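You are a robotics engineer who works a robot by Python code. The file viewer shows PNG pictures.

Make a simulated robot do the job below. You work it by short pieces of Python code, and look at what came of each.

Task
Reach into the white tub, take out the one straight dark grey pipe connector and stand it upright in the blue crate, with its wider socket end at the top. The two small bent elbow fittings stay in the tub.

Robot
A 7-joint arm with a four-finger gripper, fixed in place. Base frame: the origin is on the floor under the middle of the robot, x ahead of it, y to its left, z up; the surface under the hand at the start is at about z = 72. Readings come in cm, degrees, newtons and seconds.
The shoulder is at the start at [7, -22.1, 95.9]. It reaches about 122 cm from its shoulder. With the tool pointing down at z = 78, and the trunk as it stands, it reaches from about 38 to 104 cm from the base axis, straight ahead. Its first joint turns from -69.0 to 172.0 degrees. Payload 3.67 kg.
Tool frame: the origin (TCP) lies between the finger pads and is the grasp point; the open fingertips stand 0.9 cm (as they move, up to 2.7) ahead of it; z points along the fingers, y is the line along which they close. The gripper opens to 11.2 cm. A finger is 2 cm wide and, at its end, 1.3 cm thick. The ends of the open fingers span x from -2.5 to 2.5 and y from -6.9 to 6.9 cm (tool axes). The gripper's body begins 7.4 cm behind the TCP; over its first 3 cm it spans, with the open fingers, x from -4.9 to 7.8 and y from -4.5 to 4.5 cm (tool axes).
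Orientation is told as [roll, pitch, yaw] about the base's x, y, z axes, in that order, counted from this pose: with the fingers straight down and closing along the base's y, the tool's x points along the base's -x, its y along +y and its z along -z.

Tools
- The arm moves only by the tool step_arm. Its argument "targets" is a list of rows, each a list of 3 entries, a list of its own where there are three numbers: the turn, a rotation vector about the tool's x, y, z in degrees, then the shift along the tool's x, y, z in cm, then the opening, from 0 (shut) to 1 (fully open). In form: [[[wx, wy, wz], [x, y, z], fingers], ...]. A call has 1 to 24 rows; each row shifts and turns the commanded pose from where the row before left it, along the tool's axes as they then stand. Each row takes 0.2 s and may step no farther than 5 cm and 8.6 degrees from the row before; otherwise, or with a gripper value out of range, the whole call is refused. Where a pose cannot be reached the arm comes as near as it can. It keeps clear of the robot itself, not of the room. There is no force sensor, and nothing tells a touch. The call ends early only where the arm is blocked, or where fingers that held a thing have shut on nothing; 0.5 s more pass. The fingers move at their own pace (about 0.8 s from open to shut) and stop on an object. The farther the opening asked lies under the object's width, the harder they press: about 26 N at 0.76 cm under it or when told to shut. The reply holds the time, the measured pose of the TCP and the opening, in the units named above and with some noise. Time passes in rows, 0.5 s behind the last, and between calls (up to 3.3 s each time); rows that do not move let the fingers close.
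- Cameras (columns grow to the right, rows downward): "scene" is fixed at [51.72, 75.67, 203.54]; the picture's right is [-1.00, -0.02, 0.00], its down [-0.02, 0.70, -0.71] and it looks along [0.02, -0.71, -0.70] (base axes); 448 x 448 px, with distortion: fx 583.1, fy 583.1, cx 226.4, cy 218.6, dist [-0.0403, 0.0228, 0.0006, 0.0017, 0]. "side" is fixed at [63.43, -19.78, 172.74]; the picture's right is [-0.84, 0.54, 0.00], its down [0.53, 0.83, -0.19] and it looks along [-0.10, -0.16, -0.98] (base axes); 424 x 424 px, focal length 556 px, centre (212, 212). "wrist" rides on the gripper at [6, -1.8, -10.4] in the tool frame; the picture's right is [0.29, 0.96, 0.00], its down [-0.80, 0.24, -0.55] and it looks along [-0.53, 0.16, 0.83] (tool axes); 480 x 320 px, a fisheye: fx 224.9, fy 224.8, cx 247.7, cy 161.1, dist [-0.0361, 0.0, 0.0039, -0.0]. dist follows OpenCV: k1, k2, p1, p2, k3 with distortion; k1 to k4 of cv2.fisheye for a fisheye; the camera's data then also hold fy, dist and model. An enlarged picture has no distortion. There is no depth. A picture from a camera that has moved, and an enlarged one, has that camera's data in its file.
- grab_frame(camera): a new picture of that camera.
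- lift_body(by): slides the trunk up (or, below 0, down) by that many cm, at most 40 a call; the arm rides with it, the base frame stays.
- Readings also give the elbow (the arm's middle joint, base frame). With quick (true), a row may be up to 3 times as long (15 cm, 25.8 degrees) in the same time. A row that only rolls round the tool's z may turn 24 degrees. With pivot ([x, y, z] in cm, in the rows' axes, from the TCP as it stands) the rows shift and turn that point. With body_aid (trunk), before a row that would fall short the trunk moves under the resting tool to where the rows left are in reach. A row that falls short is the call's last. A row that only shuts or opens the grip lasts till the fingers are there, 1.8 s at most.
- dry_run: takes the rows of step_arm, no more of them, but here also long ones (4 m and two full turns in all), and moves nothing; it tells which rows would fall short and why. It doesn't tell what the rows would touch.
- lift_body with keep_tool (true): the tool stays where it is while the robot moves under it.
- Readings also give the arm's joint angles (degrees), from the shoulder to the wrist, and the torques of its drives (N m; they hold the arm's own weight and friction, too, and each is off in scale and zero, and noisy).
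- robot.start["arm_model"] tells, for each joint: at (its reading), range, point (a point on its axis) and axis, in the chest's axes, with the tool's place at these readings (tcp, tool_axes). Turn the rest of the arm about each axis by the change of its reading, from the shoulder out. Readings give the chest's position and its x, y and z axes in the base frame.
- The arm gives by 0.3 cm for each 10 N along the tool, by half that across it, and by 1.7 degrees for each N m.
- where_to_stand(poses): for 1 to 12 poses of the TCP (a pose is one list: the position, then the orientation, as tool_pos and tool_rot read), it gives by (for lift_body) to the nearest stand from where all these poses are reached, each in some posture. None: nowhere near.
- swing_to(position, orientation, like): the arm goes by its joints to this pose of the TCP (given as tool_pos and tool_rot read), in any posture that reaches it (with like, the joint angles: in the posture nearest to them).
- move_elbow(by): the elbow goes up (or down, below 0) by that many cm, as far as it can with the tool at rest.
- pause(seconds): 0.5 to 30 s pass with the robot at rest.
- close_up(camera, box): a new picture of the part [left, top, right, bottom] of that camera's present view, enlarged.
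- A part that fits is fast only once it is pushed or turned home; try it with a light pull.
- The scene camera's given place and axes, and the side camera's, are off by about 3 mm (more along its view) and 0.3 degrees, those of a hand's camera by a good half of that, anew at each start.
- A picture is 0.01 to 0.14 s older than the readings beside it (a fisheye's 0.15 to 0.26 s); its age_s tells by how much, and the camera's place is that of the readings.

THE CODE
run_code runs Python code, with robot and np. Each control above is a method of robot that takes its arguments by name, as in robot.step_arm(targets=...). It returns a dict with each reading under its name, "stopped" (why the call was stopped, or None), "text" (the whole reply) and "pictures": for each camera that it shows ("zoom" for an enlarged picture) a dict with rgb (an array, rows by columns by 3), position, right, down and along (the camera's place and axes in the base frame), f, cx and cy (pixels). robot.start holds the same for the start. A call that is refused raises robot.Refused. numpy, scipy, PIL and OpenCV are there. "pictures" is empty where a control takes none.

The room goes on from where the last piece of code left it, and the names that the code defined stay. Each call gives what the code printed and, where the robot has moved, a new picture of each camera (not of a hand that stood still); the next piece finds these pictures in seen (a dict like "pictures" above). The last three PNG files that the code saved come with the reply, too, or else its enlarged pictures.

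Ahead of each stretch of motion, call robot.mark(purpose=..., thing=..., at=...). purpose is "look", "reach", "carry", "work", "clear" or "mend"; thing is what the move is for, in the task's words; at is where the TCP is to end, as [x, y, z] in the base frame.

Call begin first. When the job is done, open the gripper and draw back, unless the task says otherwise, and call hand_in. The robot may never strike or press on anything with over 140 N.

Request:
begin()

```text
The code runs in /workdir/runs/start0.
t: 0.0
tool_pos: [42.57, -59.71, 102.2]
tool_rot: [0.0, 0.0, -0.1]
gripper_width: 11.18
joint angles: [169.6, -0.7, -51.8, 116.2, 10.2, -58.2, -56.6]
joint torques: [19.28, -14.11, -4.93, -16.0, -0.26, -0.06, -0.29]
elbow: [18.86, -24.27, 146.78]
trunk travel left (down, up): [-40.7, 43.3]
chest position: [0.05, -0.12, 95.78]
chest axes: [[1.0, -0.0002, -0.0001], [0.0002, 1.0, 0.0004], [0.0001, -0.0004, 1.0]]
at 0 s; pictures: scene, wrist, side
```

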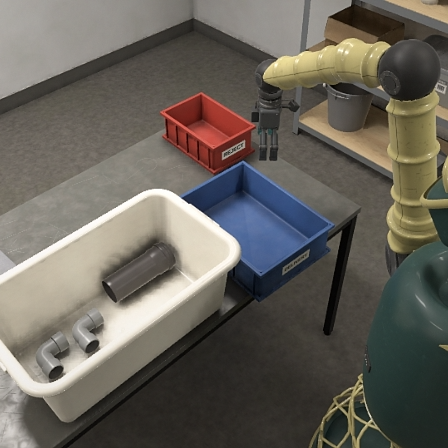

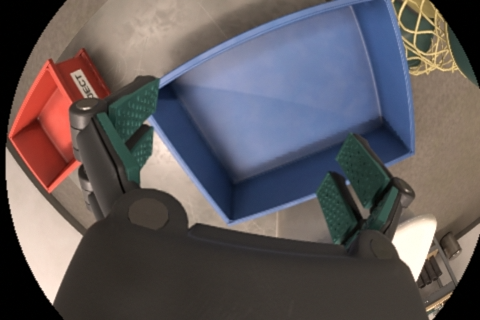

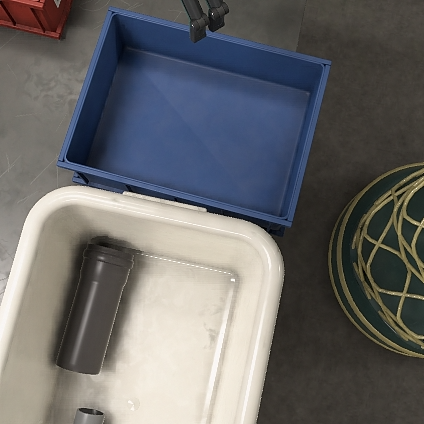

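```python
print(robot.start.keys())
print(robot.start['arm_model'])
for k,v in robot.start['pictures'].items():
    print(k,{a:b for a,b in v.items() if a!='rgb'})
z1=robot.close_up(camera='side',box=[30,220,190,390])
z2=robot.close_up(camera='scene',box=[85,220,195,330])
for z in (z1,z2):
    print(z['text']); print({a:b for a,b in z['pictures']['zoom'].items() if a!='rgb'}, z['pictures']['zoom']['rgb'].shape)
```

```text
dict_keys(['stopped', 'text', 't', 'tool_pos', 'tool_rot', 'gripper_width', 'joint angles', 'joint torques', 'elbow', 'trunk travel left (down, up)', 'chest position', 'chest axes', 'pictures', 'arm_model'])
{'at': [169.6, -0.74, -51.77, 116.23, 10.19, -58.24, -56.59], 'range': [[-66.0, 170.0], [-23.0, 147.0], [-147.0, 147.0], [2.0, 144.0], [-164.0, 164.0], [-115.0, 115.0], [-172.0, 172.0]], 'point': [[6.99, -13.58, 0.01], [6.99, -22.11, 0.02], [9.81, -21.9, 15.36], [18.61, -24.28, 50.79], [27.37, -36.42, 45.78], [42.64, -59.61, 28.62], [42.65, -59.62, 23.12]], 'axis': [[0.0, -1.0, 0.0004], [0.9836, -0.0001, -0.1805], [0.1805, 0.0134, 0.9835], [0.7712, 0.6187, -0.1499], [0.4679, -0.7106, -0.5255], [-0.8354, -0.5496, -0.0006], [0.001, -0.0005, -1.0]], 'slides': [False, False, False, False, False, False, False], 'tcp': [42.67, -59.62, 6.48], 'tool_axes': [[-1.0, 0.0011, -0.001], [0.0011, 1.0, -0.0004], [0.001, -0.0005, -1.0]]}
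scene {'position': array([ 51.72,  75.67, 203.54]), 'right': array([-0.9997, -0.0224,  0.    ]), 'down': array([-0.0157,  0.6989, -0.715 ]), 'along': array([ 0.016 , -0.7149, -0.6991]), 'f': 583.1, 'cx': 226.4, 'cy': 218.6, 'fy': 583.1, 'dist': array([-0.0403,  0.0228,  0.0006,  0.0017,  0.    ]), 'model': 'radial', 'age_s': 0.116}
wrist {'position': array([ 36.74, -61.41, 112.66]), 'right': array([-2.859e-01,  9.583e-01, -4.000e-04]), 'down': array([0.7978, 0.2383, 0.554 ]), 'along': array([ 0.5308,  0.1581, -0.8326]), 'f': 224.9, 'cx': 247.7, 'cy': 161.1, 'fy': 224.8, 'dist': array([-0.0361,  0.    ,  0.0039, -0.    ]), 'model': 'fisheye', 'age_s': 0.184}
side {'position': array([ 63.43, -19.78, 172.74]), 'right': array([-0.8413,  0.5406,  0.    ]), 'down': array([ 0.5304,  0.8253, -0.1939]), 'along': array([-0.1048, -0.1631, -0.981 ]), 'f': 555.5, 'cx': 212.0, 'cy': 212.0, 'age_s': 0.065}
2.49 times; it has an f, cx and cy of its own
{'position': array([ 63.43, -19.78, 172.74]), 'right': array([-0.8413,  0.5406,  0.    ]), 'down': array([ 0.5304,  0.8253, -0.1939]), 'along': array([-0.1048, -0.1631, -0.981 ]), 'f': 1385.5, 'cx': 466.4, 'cy': -20.0, 'age_s': 0.065} (424, 424, 3)
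4.05 times; it has an f, cx and cy of its own
{'position': array([ 51.72,  75.67, 203.54]), 'right': array([-0.9997, -0.0224,  0.    ]), 'down': array([-0.0157,  0.6989, -0.715 ]), 'along': array([ 0.016 , -0.7149, -0.6991]), 'f': 2361.0, 'cx': 575.2, 'cy': -5.5, 'age_s': 0.116} (448, 448, 3)
at 0 s; pictures: 002_zoom.png, 003_zoom.png
```

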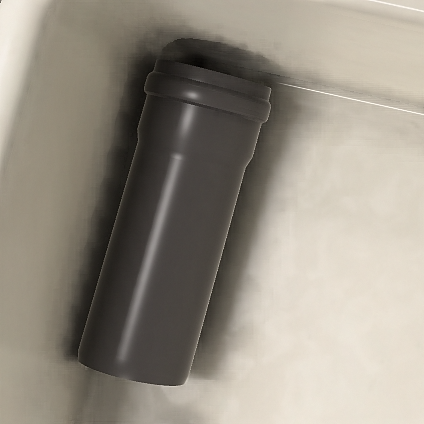

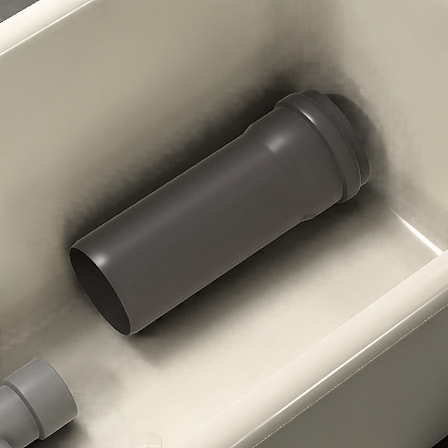

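```python
import cv2
from PIL import Image, ImageDraw
from scipy.spatial.transform import Rotation as Ro
P0=robot.start['pictures']
def ray(c,u,v):
    K=np.array([[c['f'],0,c['cx']],[0,c.get('fy',c['f']),c['cy']],[0,0,1.]])
    p=np.array([[[u,v]]],float)
    if c.get('model')=='fisheye': x,y=cv2.fisheye.undistortPoints(p,K,np.array(c['dist'],float))[0,0]
    elif 'dist' in c: x,y=cv2.undistortPoints(p,K,np.array(c['dist'],float))[0,0]
    else: x,y=(u-c['cx'])/c['f'],(v-c['cy'])/c['f']
    d=x*np.array(c['right'])+y*np.array(c['down'])+np.array(c['along'])
    return np.array(c['position'],float),d/np.linalg.norm(d)
def proj(c,X):
    X=np.atleast_2d(np.array(X,float))-c['position']
    Y=np.stack([X@c['right'],X@c['down'],X@c['along']],1)
    K=np.array([[c['f'],0,c['cx']],[0,c.get('fy',c['f']),c['cy']],[0,0,1.]])
    if c.get('model')=='fisheye':
        r=np.hypot(Y[:,0],Y[:,1]);th=np.arctan2(r,Y[:,2]);k=c['dist']
        td=th*(1+k[0]*th**2+k[1]*th**4+k[2]*th**6+k[3]*th**8)
        return np.stack([K[0,0]*td*Y[:,0]/r+K[0,2],K[1,1]*td*Y[:,1]/r+K[1,2]],1)
    d=np.array(c.get('dist',np.zeros(5)),float)
    return cv2.projectPoints(Y,np.zeros(3),np.zeros(3),K,d)[0][:,0]
def atz(c,u,v,z):
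    o,d=ray(c,u,v);return o+d*(z-o[2])/d[2]
def tri(*obs):
    A=np.zeros((3,3));b=np.zeros(3);rs=[]
    for c,u,v in obs:
        o,d=ray(c,u,v);M=np.eye(3)-np.outer(d,d);A+=M;b+=M@o;rs.append((o,M))
    X=np.linalg.solve(A,b)
    return X.round(2),[round(float(np.linalg.norm(M@(X-o))),2) for o,M in rs]
def zoom(cam,box):
    return robot.close_up(camera=cam,box=box)['pictures']['zoom']
def save(c,name,s=2,pts=None,lines=None):
    im=Image.fromarray(c['rgb']).resize((c['rgb'].shape[1]*s,c['rgb'].shape[0]*s),Image.BICUBIC)
    d=ImageDraw.Draw(im)
    for L in (lines or []):
        q=(proj(c,L)+.5)*s-.5
        d.line([tuple(a) for a in q],fill=(0,255,0),width=1)
    if pts is not None:
        for q in (proj(c,pts)+.5)*s-.5: d.ellipse([q[0]-2,q[1]-2,q[0]+2,q[1]+2],outline=(255,0,0))
    im.save(name)
zs=z1['pictures']['zoom'];zc=z2['pictures']['zoom']
zc2=zoom('scene',[0,170,260,430]); zc3=zoom('scene',[170,140,350,320]); 
save(zc2,'a.png');save(zc3,'b.png');save(P0['side'],'c.png')
```

```text
at 0 s; pictures: a.png, b.png, c.png
```

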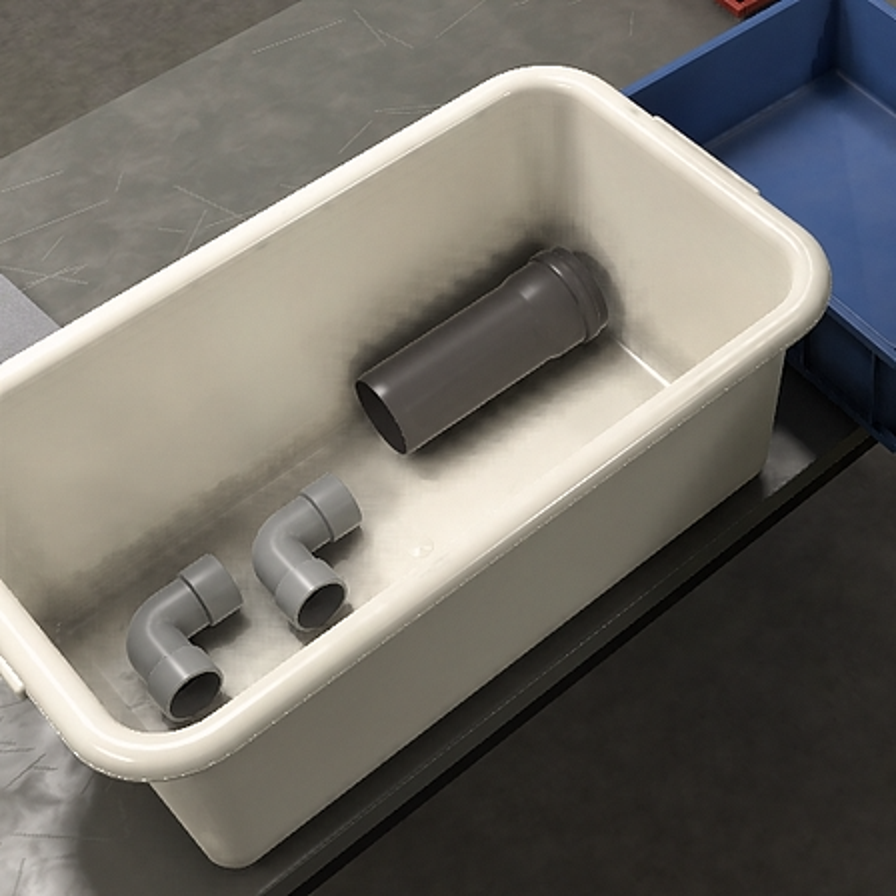

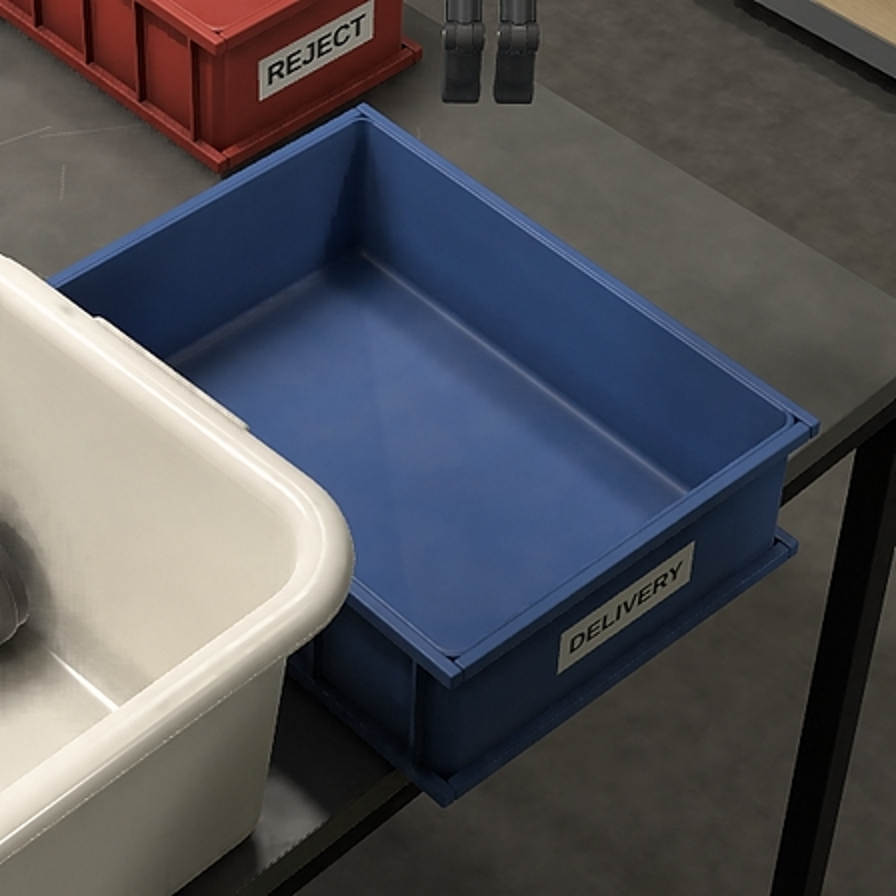

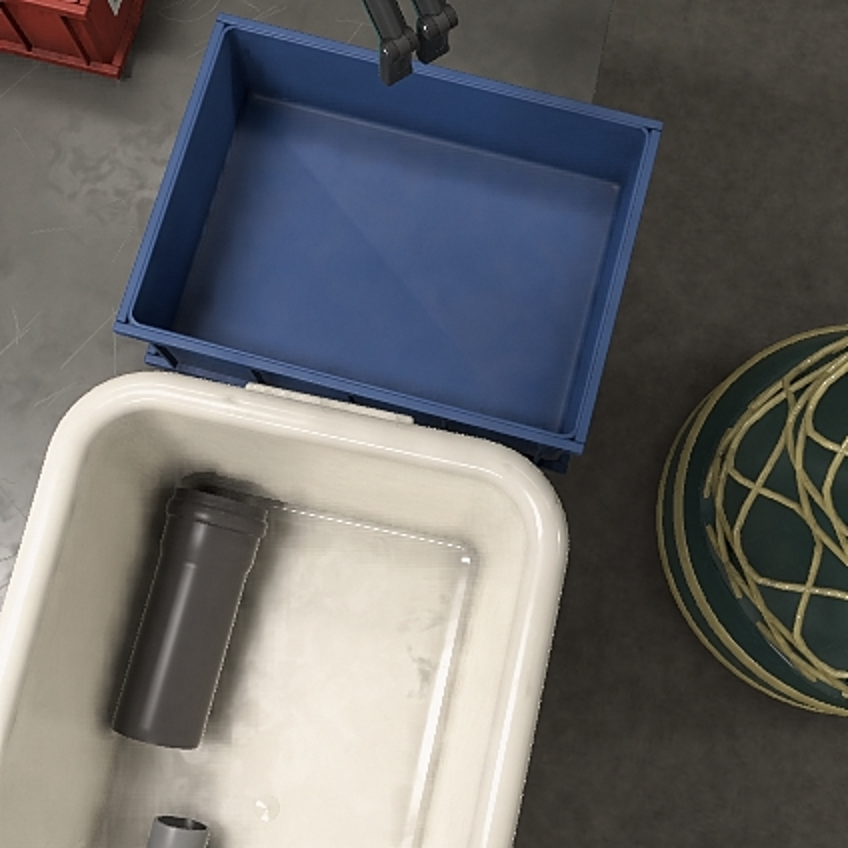

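```python
S=P0['side'];C=P0['scene'];W=P0['wrist']
def h(c,u,v,s=2): return (c,(u+.5)/s-.5,(v+.5)/s-.5)
print('crate rim A',tri(h(zc3,362,103),h(S,219,14)))
print('crate rim B',tri(h(zc3,820,424),h(S,662,123)))
print('crate rim C',tri(h(zc3,452,678),h(S,583,448)))
print('crate floor A',tri(h(zc3,362,252),h(S,248,95)))
print('crate rim D',tri(h(S,113,328),(W,229,223)))
print('crate rim C',tri(h(S,583,448),(W,414,153)))
print('tub handle',tri(h(zc3,93,316),h(S,248,383)),tri(h(zc3,247,425),h(S,413,419)))
print('elbow',tri(h(zc2,331,473),h(S,155,817)))
print('tub center',tri(h(zc2,420,548),h(S,265,807)))
print('pipe end',tri((zc,101,291),(zs,132,370)))
print('pipe sock',tri((zc,335,143),(zs,210,80)))
for p in [(113,328)]: print(atz(*h(S,*p),84))
for p in [(467,550),(280,506),(420,800)]: print(atz(*h(S,*p),73))
za=zoom('side',[70,225,150,305]);zb=zoom('side',[40,315,120,395])
zd=zoom('scene',[140,230,190,280]);ze=zoom('scene',[90,265,140,315])
Image.fromarray(np.hstack([za['rgb'],zb['rgb']])).resize((1696,848),Image.BICUBIC).save('a.png')
Image.fromarray(np.hstack([zd['rgb'],ze['rgb']])).resize((1792,896),Image.BICUBIC).save('b.png')
```

```text
crate rim A (array([ 49.37, -76.07,  82.39]), [0.37, 0.37])
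crate rim B (array([ 22.37, -45.89,  82.97]), [0.36, 0.36])
crate rim C (array([ 44.35, -25.94,  82.87]), [0.4, 0.4])
crate floor A (array([ 49.35, -74.4 ,  70.49]), [0.14, 0.14])
crate rim D (array([ 71.17, -55.37,  83.17]), [0.32, 0.32])
crate rim C (array([ 44.24, -26.01,  83.73]), [0.11, 0.11])
tub handle (array([ 64.5 , -42.41,  93.8 ]), [0.34, 0.34]) (array([ 55.76, -33.57,  94.27]), [0.23, 0.23])
elbow (array([ 89.98, -20.03,  75.09]), [0.12, 0.12])
tub center (array([ 82.58, -15.58,  71.4 ]), [0.06, 0.06])
pipe end (array([ 86.68, -25.55,  75.3 ]), [0.04, 0.04])
pipe sock (array([ 72.03, -39.78,  75.07]), [0.16, 0.16])
[ 71.25442453 -55.33983818  84.        ]
[ 55.76546222 -24.67230892  73.        ]
[ 67.79259161 -37.10482251  73.        ]
[70.85180005 -8.94874374 73.        ]
at 0 s; pictures: a.png, b.png
```

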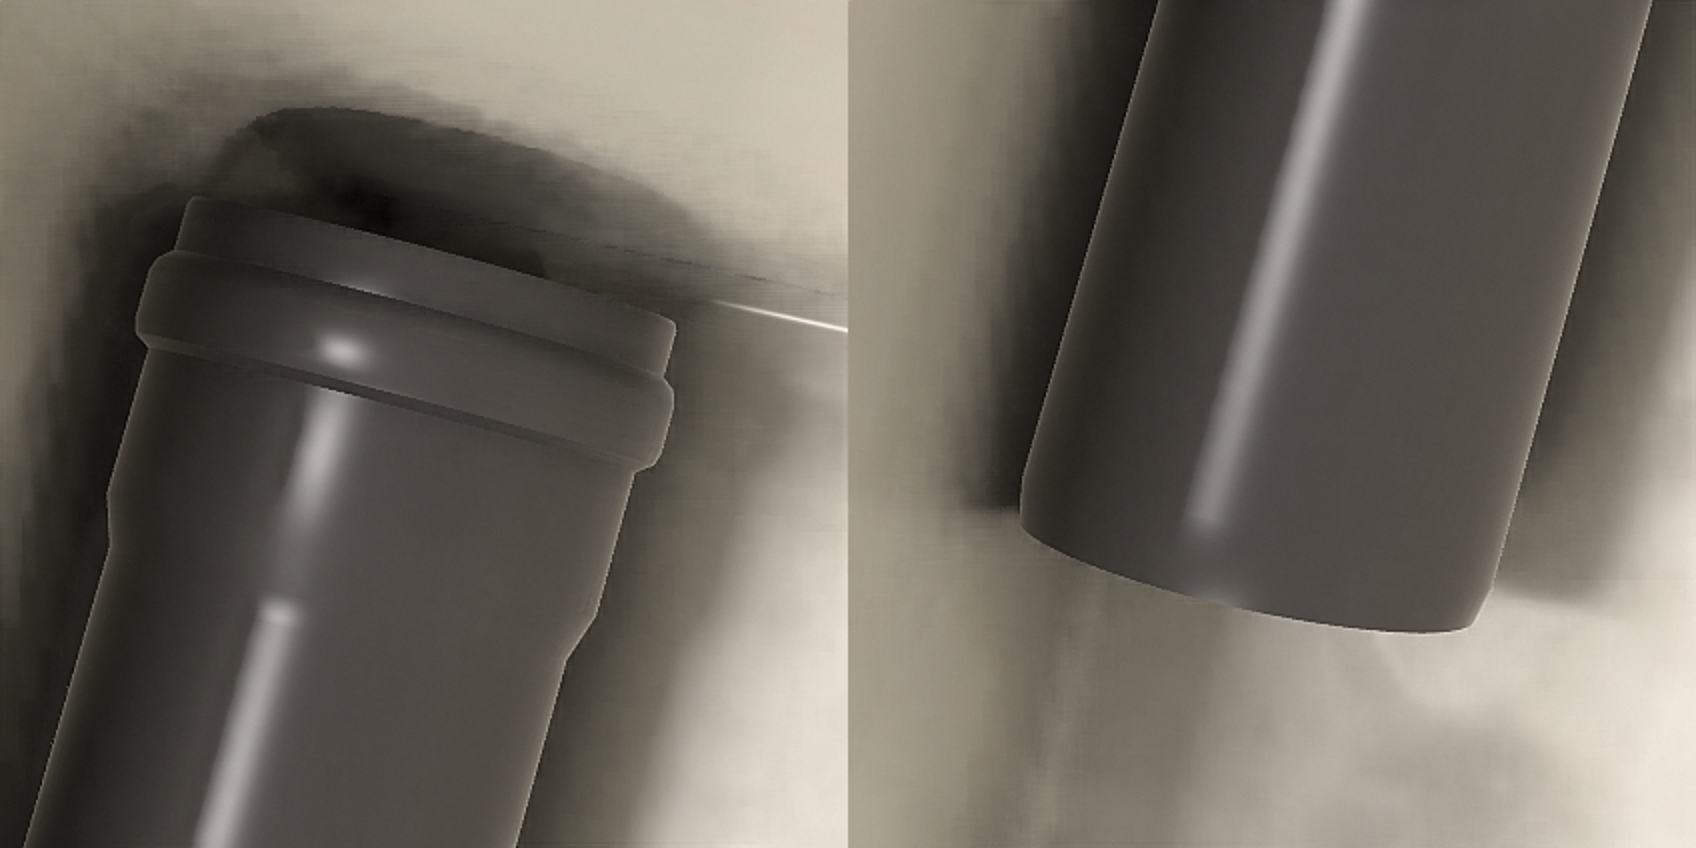

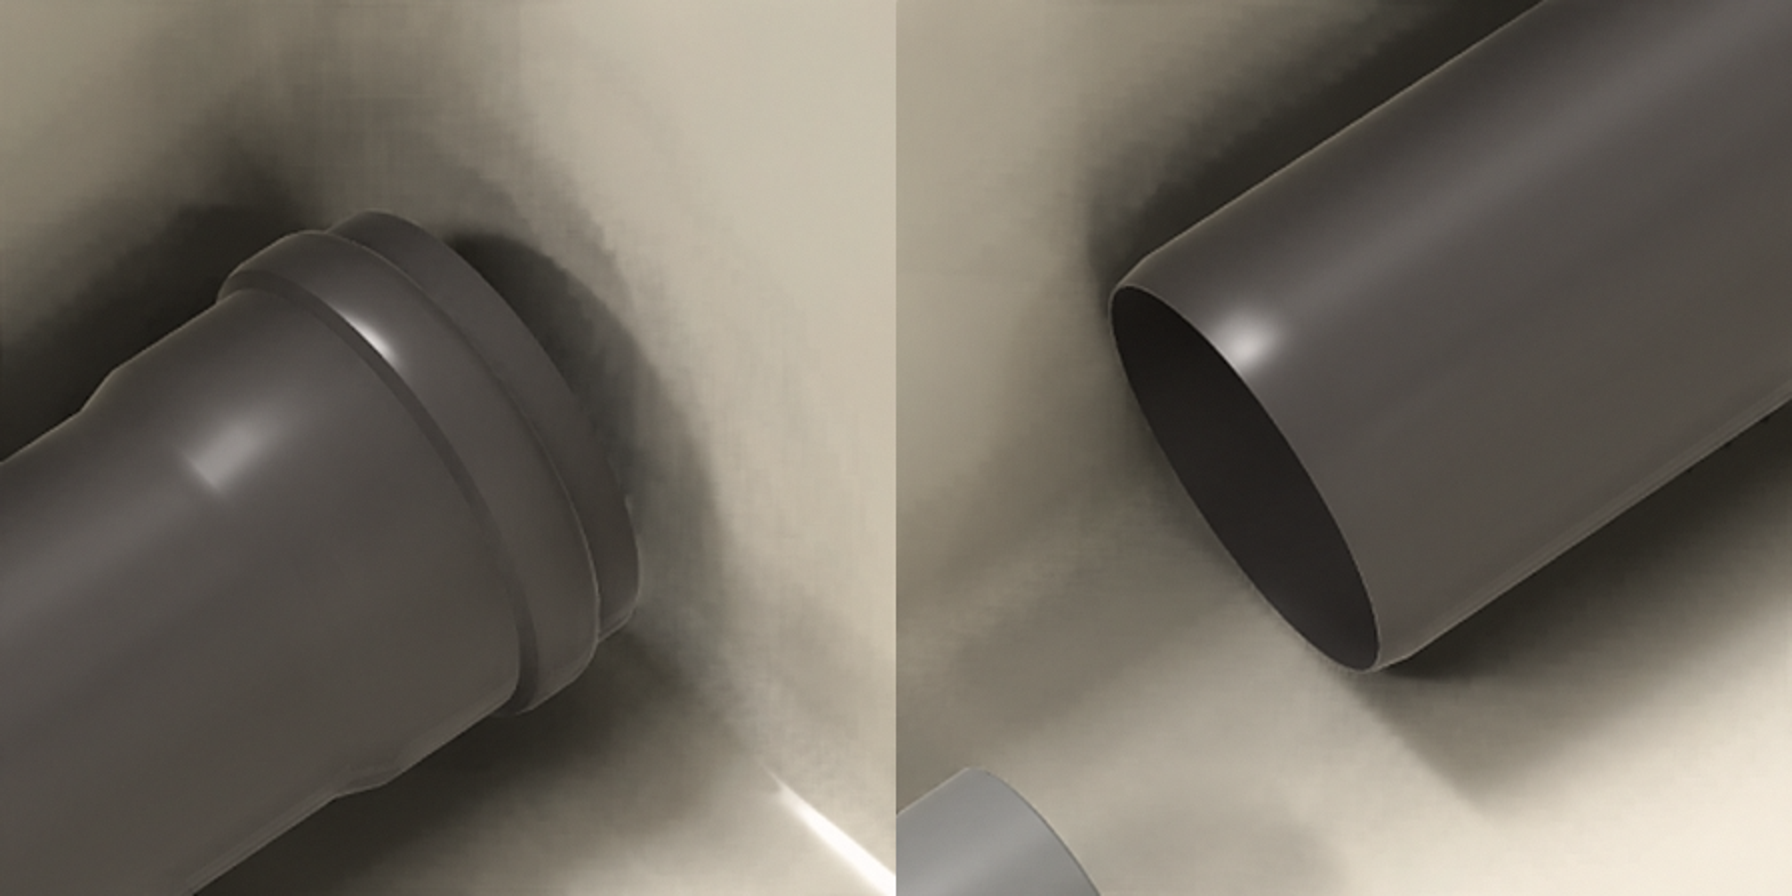

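```python
from scipy.optimize import least_squares
sil=[h(za,108,548),h(za,27,847),h(za,566,660),h(za,518,847),h(zb,1158-848,0),h(zb,1024-848,478),h(zb,1651-848,0),h(zb,1494-848,590),
h(zd,80,411),h(zd,0,463),h(zd,335,797),h(zd,190,895),h(ze,1145-896,257),h(ze,1540-896,0),h(ze,1405-896,659),h(ze,1791-896,398)]
rays=[ray(*s) for s in sil]
def ax(p):
    a=np.array([np.cos(p[2])*np.cos(p[3]),np.sin(p[2])*np.cos(p[3]),np.sin(p[3])]);return np.array([80,p[0],p[1]]),a
def res(p):
    c,a=ax(p);return [abs((o-c)@np.cross(d,a))/np.linalg.norm(np.cross(d,a))-p[4] for o,d in rays]
r=least_squares(res,[-32,75,.77,0,3.7]);print(r.x,np.degrees(r.x[2:4]),r.fun.round(2))
pc,pa=ax(r.x)
def sr(o):
    o,d=ray(*o);n=np.cross(d,pa);n/=np.linalg.norm(n)
    t=np.linalg.lstsq(np.stack([pa,-d],1),o-pc,rcond=None)[0]
    return round(t[0],2),round((o-pc)@n,2)
for o in [h(za,190,198),h(za,676,323),h(za,149,272),h(za,137,327),h(za,674,400),h(za,657,462),h(za,107,495),h(za,597,615),h(za,108,548),h(za,566,660),h(zb,1021-848,520),h(zb,1473-848,625)]: print(sr(o))
print(sr(h(ze,1245-896,478)))
# tub frame
u=np.array([np.cos(np.radians(46)),np.sin(np.radians(46)),0]);v=np.array([-u[1],u[0],0])
def uv(X): return np.array([(X-pc)@u,(X-pc)@v,X[2]]).round(1)
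for n,p,z in [('rim outer left',(40,480),93.5),('rim outer left',(0,615),93.5),('rim inner left',(75,480),94),('rim inner left',(0,750),94),('rim in top',(330,436),94),('rim out top',(450,427),93.5),('rim in r',(505,600),94),('rim in r',(465,840),94),('rim out r',(560,600),93.5),('floor r',(467,560),71.5),('floor r',(420,800),71.5),('floor t',(280,506),71.5),('floor l',(100,810),71.5)]:
    print(n,uv(atz(*h(S,*p),z)))
for n,p,z in [('far rim out',(250,218),94.5),('far rim out',(480,85),94.5),('far rim in',(260,242),94),('far rim in',(470,118),94),('floor far',(250,490),71.5),('floor far',(100,590),71.5),('near in',(500,515),94.5),('end in',(60,660),94.5),('elbow',(331,473),75)]:
    print(n,uv(atz(*h(zc2,*p),z)))
```

```text
[-3.18656038e+01  7.56441167e+01  7.56423317e-01 -3.62726641e-02
  3.78208902e+00] [43.33986357 -2.07827057] [ 0.04 -0.02  0.01  0.05  0.05  0.03 -0.01  0.03 -0.03 -0.03 -0.03 -0.03
 -0.03 -0.   -0.01 -0.01]
(np.float64(-11.53), np.float64(4.08))
(np.float64(-11.54), np.float64(-4.09))
(np.float64(-10.2), np.float64(4.39))
(np.float64(-9.29), np.float64(4.34))
(np.float64(-10.3), np.float64(-4.39))
(np.float64(-9.24), np.float64(-4.39))
(np.float64(-6.54), np.float64(4.06))
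(np.float64(-6.58), np.float64(-4.09))
(np.float64(-5.72), np.float64(3.82))
(np.float64(-5.75), np.float64(-3.79))
(np.float64(9.28), np.float64(3.68))
(np.float64(9.35), np.float64(-3.64))
(np.float64(9.23), np.float64(-0.01))
rim outer left [-8.8 -9.1 93.5]
rim outer left [ 1.1 -9.4 93.5]
rim inner left [-9.2 -6.5 94. ]
rim inner left [ 9.8 -6.7 94. ]
rim in top [-15.9  10.8  94. ]
rim out top [-18.4  19.1  93.5]
rim in r [-6.9 25.3 94. ]
rim in r [ 9.3 25.5 94. ]
rim out r [-7.7 29.1 93.5]
floor r [-10.9  22.6  71.5]
floor r [10.3 22.5 71.5]
floor t [-12.4   4.9  71.5]
floor l [16.6 -4.6 71.5]
far rim out [12.  -8.9 94.5]
far rim out [-10.   -8.5  94.5]
far rim in [12.7 -6.7 94. ]
far rim in [-7.3 -6.4 94. ]
floor far [19.9 -4.7 71.5]
floor far [33.6 -4.9 71.5]
near in [15.8 26.1 94.5]
end in [42.3 15.3 94.5]
elbow [15.3  1.1 75. ]
at 0 s; pictures: none, as the robot has not moved
```

```python
zh=zoom('scene',[220,50,340,170]);zi=zoom('scene',[224,10,448,234]);zj=zoom('side',[0,290,134,424])
T=np.array(robot.start['tool_pos'])
lines=[[T+[-10,0,z],T+[10,0,z]] for z in (0,5,10,15,20,25)]+[[T+[x,0,0],T+[x,0,28]] for x in (-10,-5,0,5)]
save(zh,'a.png',lines=lines);save(zi,'b.png',pts=[robot.start['elbow'],T+[0,0,22.1]]);
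im=zj['rgb'].astype(float);im=np.clip((im-60)*1.5,0,255).astype(np.uint8);save({**zj,'rgb':im},'c.png')
```

```text
at 0 s; pictures: a.png, b.png, c.png
```

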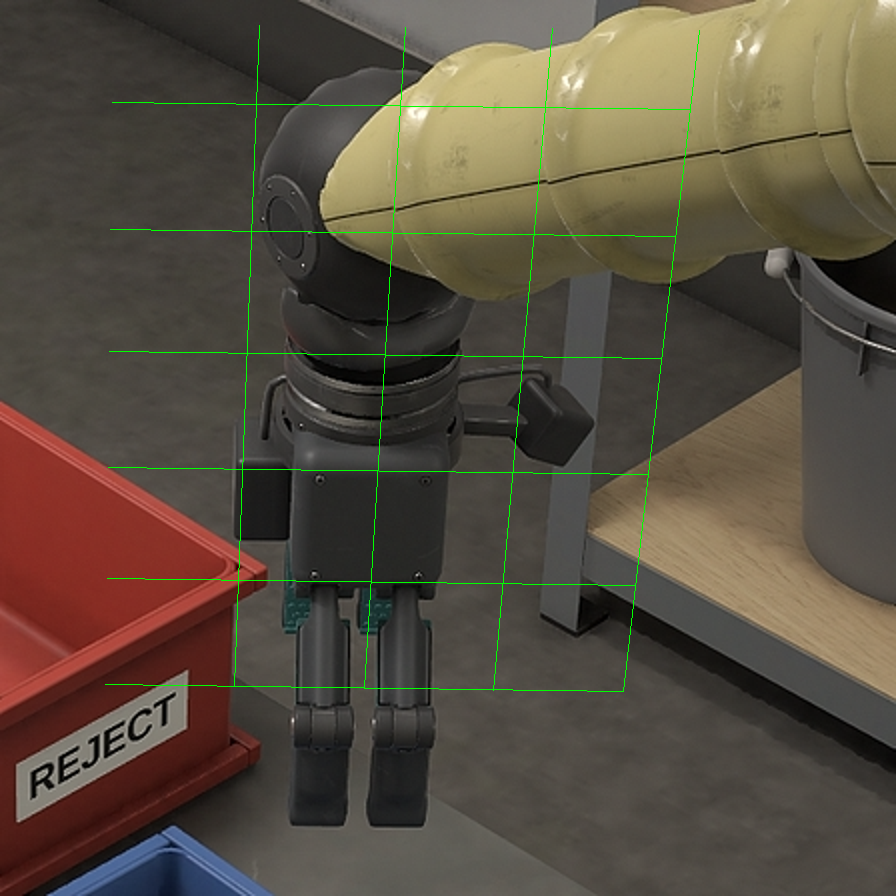

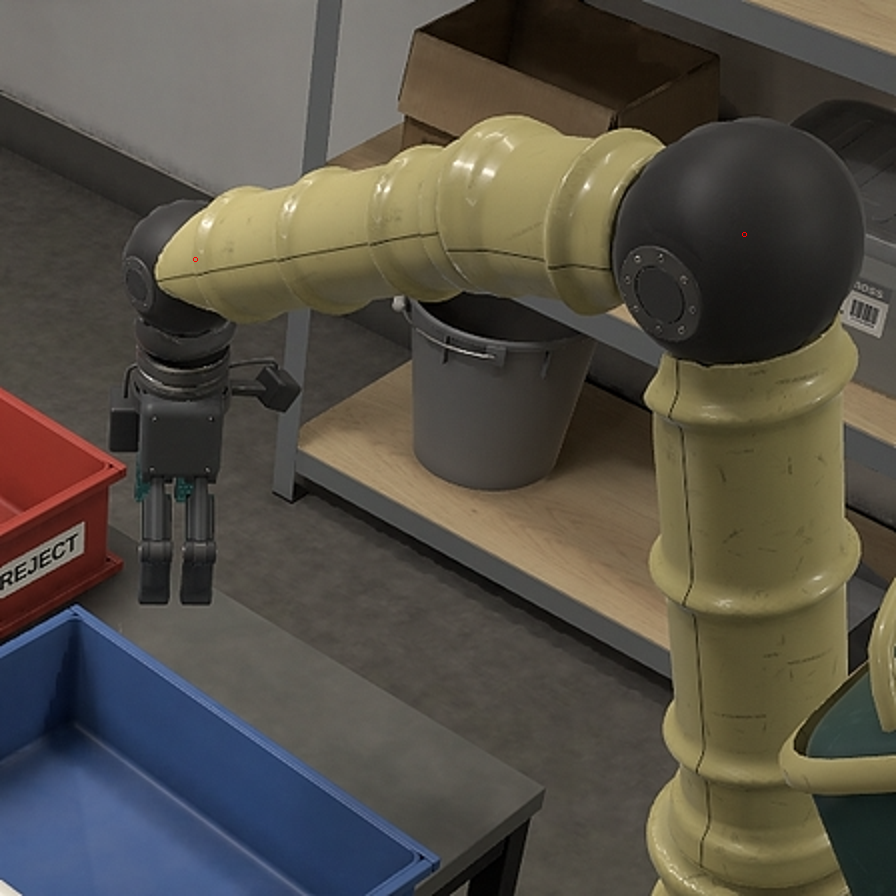

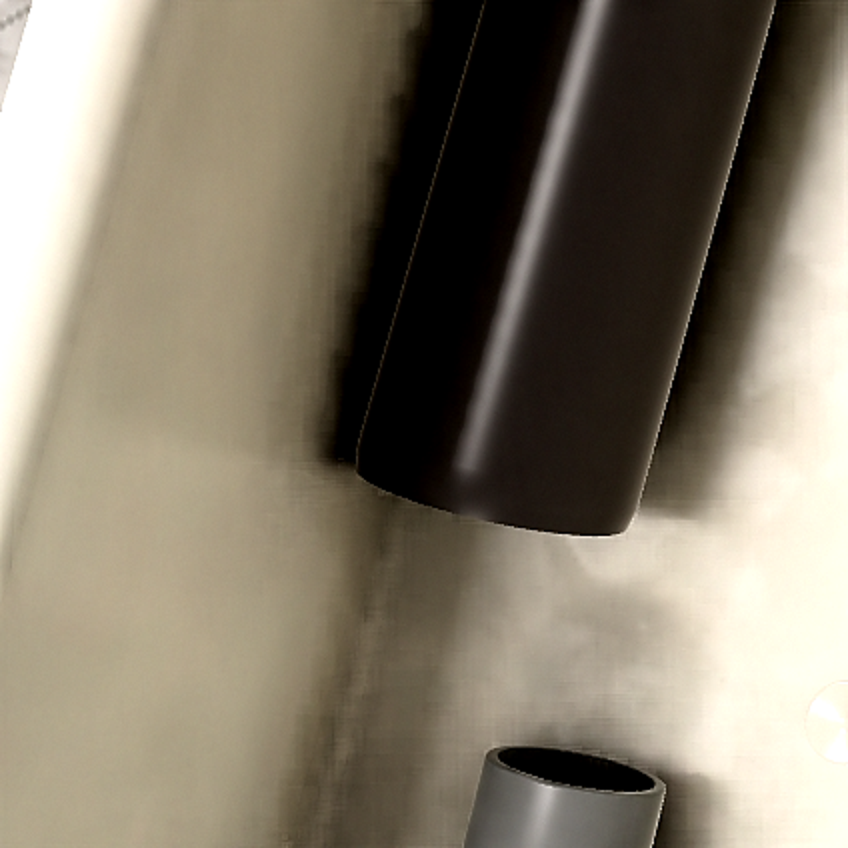

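```python
for p in [(262,862),(500,680),(755,478)]: print(uv(atz(*h(zc2,*p),71.5)),uv(atz(*h(zc2,*p),72.5)))
print('centre',uv(np.array([82.58,-15.58,71.4])))
for p in [(385,560),(350,700),(320,820)]: print('fillet hl',uv(atz(*h(zj,*p),72)))
for p in [(345,560),(315,690),(280,820)]: print('fillet top',uv(atz(*h(zj,*p),73.5)))
for p in [(480,540),(440,700),(410,820)]: print('fillet in',uv(atz(*h(zj,*p),71.5)))
d=robot.dry_run(targets=[[[0,0,-40],[-20,0,0],1]]);print(d)
d=robot.dry_run(targets=[[[0,0,-90],[-120,0,0],1]]);print(d)
zw=zoom('wrist',[50,60,210,260]);zw2=zoom('wrist',[300,120,440,280])
save(zw,'a.png');save(zw2,'b.png')
print('tip',tri(h(S,381,84),h(zh,290,823)),tri(h(S,413,72),h(zh,345,824)),tri(h(S,450,50),h(zh,425,826)),T)
```

```text
[37.4 22.9 71.5] [37.6 23.4 72.5]
[16.5 23.3 71.5] [16.8 23.9 72.5]
[-10.2  23.4  71.5] [-9.7 23.9 72.5]
centre [13.5  9.5 71.4]
fillet hl [11.9 -3.7 72. ]
fillet hl [15.6 -3.7 72. ]
fillet hl [18.8 -3.7 72. ]
fillet top [11.8 -4.4 73.5]
fillet top [15.3 -4.3 73.5]
fillet top [18.7 -4.4 73.5]
fillet in [10.9 -1.3 71.5]
fillet in [15.2 -1.4 71.5]
fillet in [18.4 -1.4 71.5]
{'stopped': None, 'text': 'every row is in reach', 'every row is in reach': '', 'pictures': {}}
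{'stopped': None, 'text': 'would fall short: row 1 (row 1: the arm is stretched; short by 67.2 cm and 50.0 degrees; no clear posture reaches the last pose from here; with body_aid the robot looks for a place from which the rows are in reach)', 'would fall short': 'row 1 (row 1: the arm is stretched; short by 67.2 cm and 50.0 degrees; no clear posture reaches the last pose from here; with body_aid the robot looks for a place from which the rows are in reach)', 'pictures': {}}
tip (array([ 45.21, -54.14, 100.09]), [0.26, 0.26]) (array([ 43.1 , -53.33, 100.79]), [0.35, 0.35]) (array([ 40.04, -53.3 , 100.82]), [0.39, 0.39]) [ 42.57 -59.71 102.2 ]
at 0 s; pictures: scene, wrist, side, a.png, b.png
```

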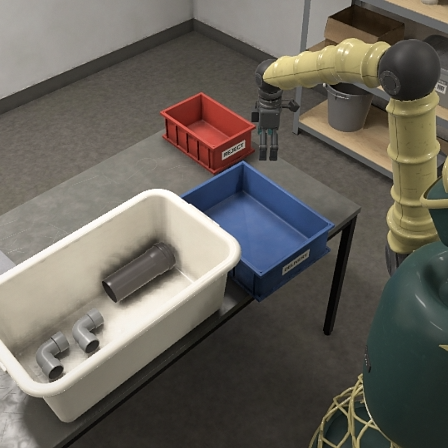

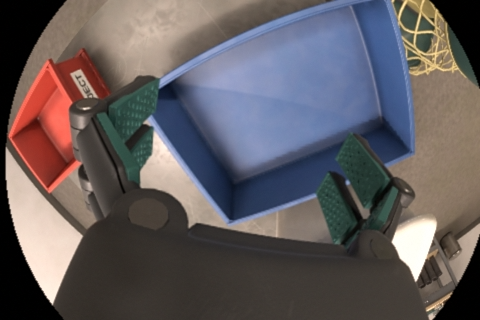

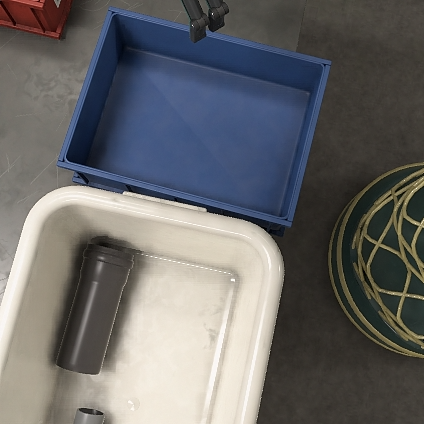

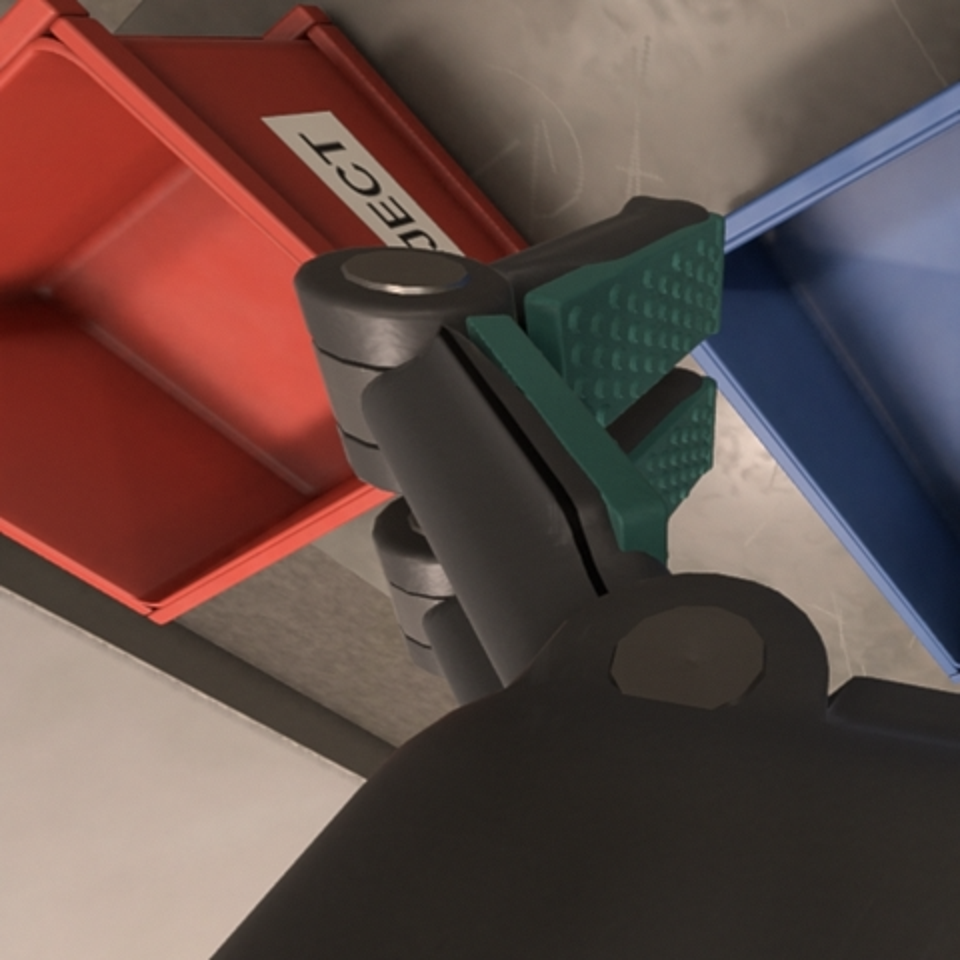

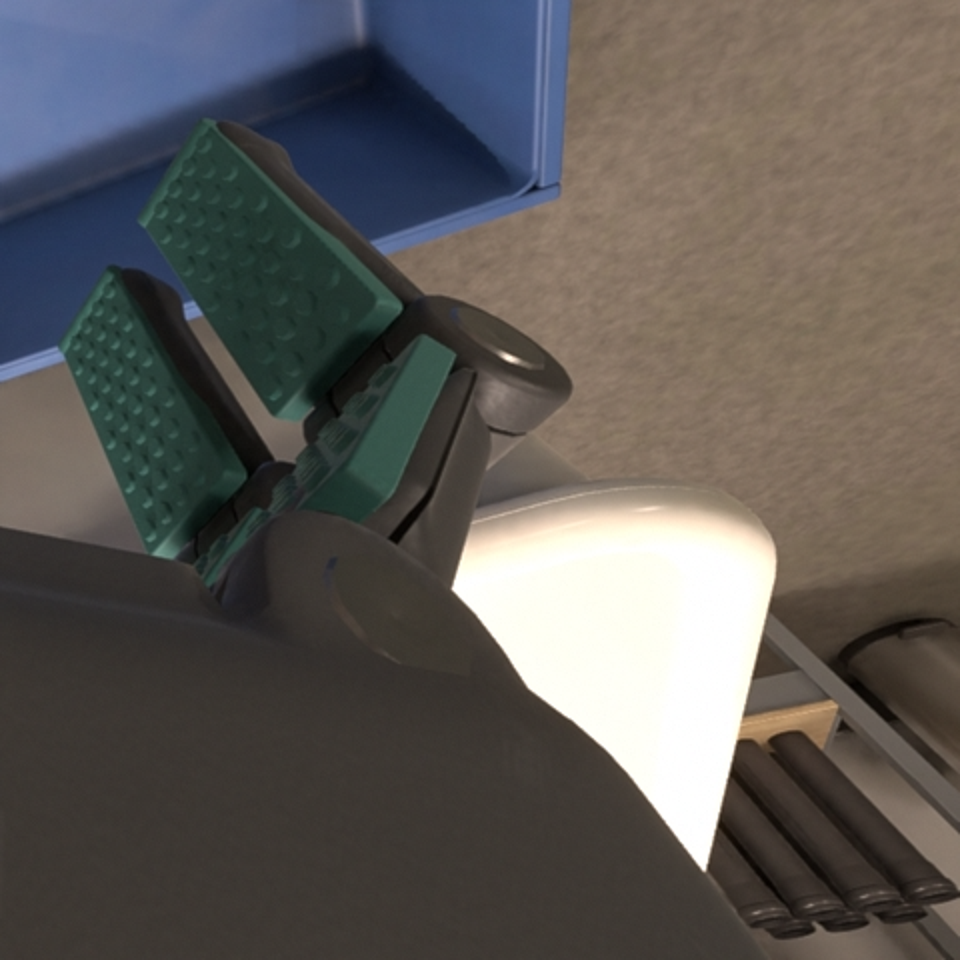

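```python
R0=np.diag([-1.,1,-1])
def Rt(rpy): return Ro.from_euler('xyz',rpy,degrees=True).as_matrix()@R0
def rpy(R): return Ro.from_matrix(R@R0.T).as_euler('xyz',degrees=True)
Rs=Rt(robot.start['tool_rot'])
def tx(o,x=2.5,T=T,R=Rs):
    o,d=ray(*o);o=np.array([6,-1.8,-10.4]);d=R.T@d;return (o+d*(x-o[0])/d[0]).round(2)
for n,o in [('tip in',h(zw,724,217)),('tip out',h(zw,632,199)),('pad base',h(zw,555,305)),('joint',h(zw,405,270)),('joint out',h(zw,296,280)),('knuckle',h(zw,688,657)),('tip in',h(zw2,205,121)),('tip out',h(zw2,285,148)),('pad base',h(zw2,385,310)),('joint',h(zw2,500,340)),('jo',h(zw2,570,380))]: print(n,tx(o))
AM=robot.start['arm_model'];q0=np.array(AM['at']);lim=np.array(AM['range'])
def fk(q,ch=np.array([0.05,-0.12,95.78])):
    R=np.eye(3);t=np.zeros(3);pts=[]
    for i in range(7):
        p=np.array(AM['point'][i]);a=np.array(AM['axis'][i]);pts.append(R@p+t+ch)
        Ri=Ro.from_rotvec(a/np.linalg.norm(a)*np.radians(q[i]-q0[i])).as_matrix()
        t=t+R@(p-Ri@p);R=R@Ri
    return R@np.array(AM['tcp'])+t+ch,R@np.array(AM['tool_axes']).T,np.array(pts)
def ik(p,R,q):
    def f(x):
        a,b,_=fk(x);return np.r_[(a-p),Ro.from_matrix(b@R.T).as_rotvec()*50,(x-q)*.01]
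    r=least_squares(f,np.clip(q,lim[:,0]+.01,lim[:,1]-.01),bounds=(lim[:,0],lim[:,1]));return r.x,np.linalg.norm(r.fun[:6])
Z=np.array([0,0,1.])
def rot(a,deg): return Ro.from_rotvec(np.array(a)/np.linalg.norm(a)*np.radians(deg)).as_matrix()
def graspR(pa,th,ph):
    y=np.cross(Z,pa);y/=np.linalg.norm(y);x=-pa;z=np.cross(x,y)
    R=np.stack([x,y,z],1)
    return rot(pa,-ph)@rot(y,-th)@R
Rg=graspR(pa,23,12);print(Rg.round(2),rpy(Rg))
Pg=pc+[0,0,.5]+v*1.8-Rg[:,2]*.5
print(uv(Pg),uv(Pg-22.1*Rg[:,2]))
qg,e=ik(Pg,Rg,q0);print(qg.round(),e,fk(qg)[2][[3,5]])
def placeR(az,th):
    d=np.array([np.cos(np.radians(az)),np.sin(np.radians(az)),0]);z=d*np.cos(np.radians(th))-Z*np.sin(np.radians(th));x=Z*np.cos(np.radians(th))+d*np.sin(np.radians(th))
    return np.stack([x,np.cross(z,x),z],1)
for az,p in [(-48,(50,-55)),(-60,(51,-58)),(-70,(50.5,-58.5)),(-80,(49,-60)),(-90,(48,-62))]:
    Rp=placeR(az,23);Pp=np.array([*p,81.7]);q,e=ik(Pp,Rp,qg);pts=fk(q)[2]
    print(az,q.round(),round(e,2),pts[3].round(),pts[5].round(),uv(pts[5]),np.degrees(Ro.from_matrix(Rp@Rg.T).magnitude()).round(),robot.where_to_stand(poses=[[*Pg,*rpy(Rg)],[*Pp,*rpy(Rp)]])['text'])
```

```text
tip in [ 2.5  -5.65  0.93]
tip out [ 2.5  -6.87  0.48]
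pad base [ 2.5  -5.76 -3.62]
joint [ 2.5  -7.11 -3.72]
joint out [ 2.5  -7.49 -4.45]
knuckle [ 2.5  -2.8  -7.66]
tip in [2.5  5.78 0.98]
tip out [2.5  7.15 0.82]
pad base [ 2.5   5.82 -3.68]
joint [ 2.5   7.36 -3.67]
jo [ 2.5   7.86 -4.15]
[[-0.62 -0.68  0.39]
 [-0.7   0.71  0.11]
 [-0.35 -0.21 -0.91]] [-12.80755254 -20.39923144  48.3121069 ]
[-0.2  1.9 76.6] [-7.9  6.5 96.8]
[144.  12.  -3. 110.  11. -12. -67.] 0.012845735493561668 [[ 39.98579845 -33.47256032 134.60285402]
 [ 69.83918505 -33.02846762  96.84392206]]
-48 [ 125.  -20.  -48.  144.   -1.   55. -126.] 3.35 [ 49.  -7. 122.] [ 39. -41.  90.] [-35.1  22.6  90. ] 111.0 by: 20.0
-60 [ 124.  -23.  -48.  143.    8.   44. -125.] 0.02 [ 49.  -4. 121.] [ 41. -40.  90.] [-33.3  22.3  90.4] 105.0 by: 0.0
-70 [ 127.  -23.  -45.  141.   23.   34. -135.] 0.03 [ 48.  -4. 123.] [ 44. -39.  90.] [-30.7  21.   90.4] 100.0 by: 0.0
-80 [ 149.   12.  -22.  138. -121.  -61.   -7.] 0.05 [ 36. -34. 137.] [ 46. -40.  90.] [-29.8  19.2  90.4] 97.0 by: 0.0
-90 [ 144.    3.  -27.  134. -109.  -51.   -7.] 0.05 [ 40. -27. 136.] [ 48. -42.  90.] [-29.2  16.2  90.4] 93.0 by: 0.0
at 0 s; pictures: scene, wrist, side
```

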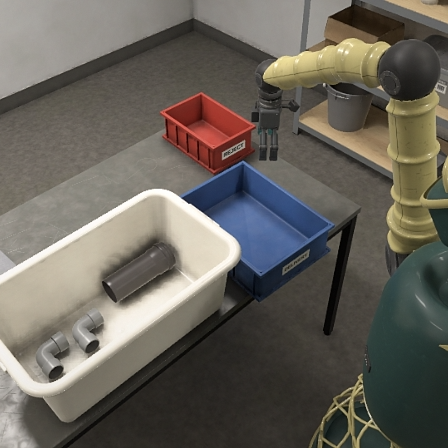

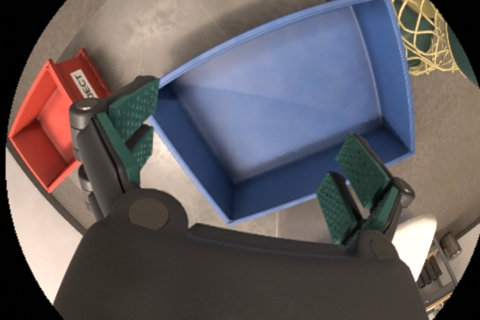

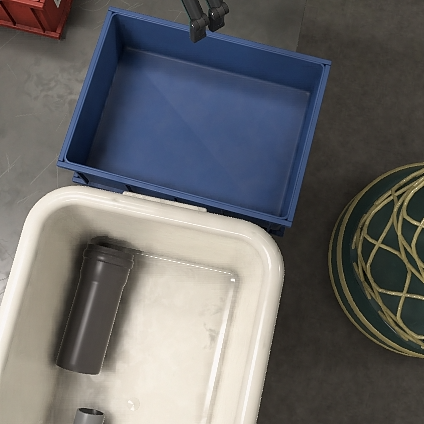

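```python
from scipy.interpolate import CubicSpline, PchipInterpolator
from scipy.spatial.transform import Slerp
def XY(a,b,z): 
    p=pc+a*u+b*v;p[2]=z;return p
cmd=[T.copy(),Rt([0,0,0]),1.0]
def rows_of(poses,c=None):
    p,R=(c or cmd)[:2];out=[]
    for p2,R2,g in poses:
        out.append([np.degrees(Ro.from_matrix(R.T@R2).as_rotvec()).tolist(),(R.T@(p2-p)).tolist(),float(g)]);p,R=p2,R2
    return out
def sl(Ra,Rb,t): return Ra@Ro.from_rotvec(Ro.from_matrix(Ra.T@Rb).as_rotvec()*t).as_matrix()
def sm(t): t=np.clip(t,0,1);return t*t*(3-2*t)
def prof(n,a=.2,b=.3):
    t=(np.arange(n)+.5)/n;w=np.minimum(1,np.minimum(t/a if a else 1,(1-t)/b if b else 1));return np.cumsum(w)/w.sum()
def curve(pts):
    pts=np.array(pts);s=np.r_[0,np.cumsum(np.linalg.norm(np.diff(pts,axis=0),axis=1))];return PchipInterpolator(s/s[-1],pts)
def go(poses):
    global cmd,last
    rows=rows_of(poses);last=robot.step_arm(targets=rows);print(last['text'])
    cmd=[poses[-1][0].copy(),poses[-1][1].copy(),poses[-1][2]];print('cmd',cmd[0].round(2),rpy(cmd[1]).round(1),'stopped',last['stopped'])
def stats(poses,c=None):
    r=rows_of(poses,c);print(len(r),'max turn',max(np.linalg.norm(a[0]) for a in r).round(1),'max step',max(np.linalg.norm(a[1]) for a in r).round(1))
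cv=curve([T,XY(-20,5,103),XY(-6,3.5,100),XY(-.5,2.7,92),XY(-.2,2.0,83.5)])
app=[(cv(s),sl(cmd[1],Rg,sm(s/.85)),1-.15*sm((s-.3)/.3)) for s in prof(19)]
stats(app)
Rp=placeR(-80,23);Pp=np.array([49.6,-59.3,82])
full=app[2::3]+[app[-1],(XY(-.2,1.8,76.8),Rg,.5),(XY(1,4,95),Rg,.5),(XY(-2,6,107),sl(Rg,Rp,.15),.5),(XY(-18,5,110),sl(Rg,Rp,.55),.5),(XY(-36,3,106),sl(Rg,Rp,.95),.5),(Pp+[0,0,12],Rp,.5),(Pp,Rp,.5),(Pp-Rp[:,2]*7+[0,0,3],Rp,1),(Pp-Rp[:,2]*9+[0,0,16],Rp,1)]
print(robot.dry_run(targets=rows_of(full))['text'])
q=q0.copy();pp,RR=cmd[:2]
for p,R,g in full:
    for t in (.25,.5,.75,1): q,e=ik(pp+(p-pp)*t,sl(RR,R,t),q)
    pp,RR=p,R;pts=fk(q)[2];print(uv(p),q.round(),round(e,1),uv(pts[5]),uv(pts[3]))
```

```text
19 max turn 6.3 max step 4.4
would fall short: row 12, 13, 14 (row 12: joint 1, 6 at its end (1 is at the shoulder); short by 2.7 cm and 5.0 degrees; the last pose is in reach with the trunk moved by 5.0 cm; with body_aid the robot looks for a place from which the rows are in reach)
[-41.1   7.1 102.6] [169.  -3. -48. 116.  13. -59. -55.] 0.0 [-41.3   7.3 124.7] [-35.1  49.9 146.3]
[-29.1   5.9 103. ] [169.  -4. -37. 114.  17. -55. -57.] 0.0 [-30.8   7.8 125. ] [-33.2  50.9 146.2]
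[-16.8   4.7 102.8] [168.  -2. -25. 112.  20. -47. -64.] 0.0 [-21.3   8.4 124.2] [-33.6  49.5 146. ]
[-5.2  3.4 99.5] [163.   1. -14. 108.  22. -37. -71.] 0.0 [-12.3   7.9 120. ] [-32.1  44.4 144.4]
[-0.3  2.4 89.4] [154.   4.  -8. 108.  23. -25. -75.] 0.0 [ -8.    7.  109.7] [-28.9  37.3 140.7]
[-0.2  2.  83.9] [150.   7.  -7. 109.  23. -20. -76.] 0.0 [ -7.9   6.6 104.1] [-28.1  33.6 138.5]
[-0.2  2.  83.5] [149.   7.  -7. 109.  23. -19. -76.] 0.0 [ -7.9   6.6 103.7] [-28.1  33.3 138.3]
[-0.2  1.8 76.8] [144.  10.  -5. 109.  23. -13. -78.] 0.0 [-7.9  6.4 97. ] [-27.4  28.8 134.9]
[ 1.  4. 95.] [158.   1.  -9. 107.  23. -31. -72.] 0.0 [ -6.7   8.6 115.2] [-28.9  41.5 142.5]
[ -2.   6. 107.] [165.  -8. -14. 102.  14. -48. -71.] 0.0 [ -5.6  11.7 128.1] [-27.2  51.4 144.6]
[-18.   5. 110.] [168. -18. -24. 110.  -9. -47. -86.] 0.0 [-11.5  15.4 128.4] [-23.6  59.4 143.9]
[-36.   3. 106.] [162. -23. -36. 130. -69. -23. -59.] 0.0 [-24.2  18.9 116. ] [-18.4  59.4 141.4]
[-40.9   2.8  94. ] [ 154.  -13.  -34.  138. -113.  -33.  -13.] 0.0 [-28.9  19.3 102.7] [-19.1  47.7 140.3]
[-40.9   2.8  82. ] [ 142.   -4.  -29.  138. -122.  -45.    4.] 0.0 [-28.9  19.3  90.7] [-18.   35.7 134.6]
[-37.1   8.   87.7] [ 150.  -14.  -25.  142. -110.  -40.   -4.] 0.0 [-25.1  24.5  96.4] [-16.   46.7 138.2]
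[-36.    9.5 101.5] [167. -21. -26. 140. -89. -33. -37.] 0.0 [-24.   26.  110.2] [-21.7  61.1 143. ]
at 0 s; pictures: scene, wrist, side
```

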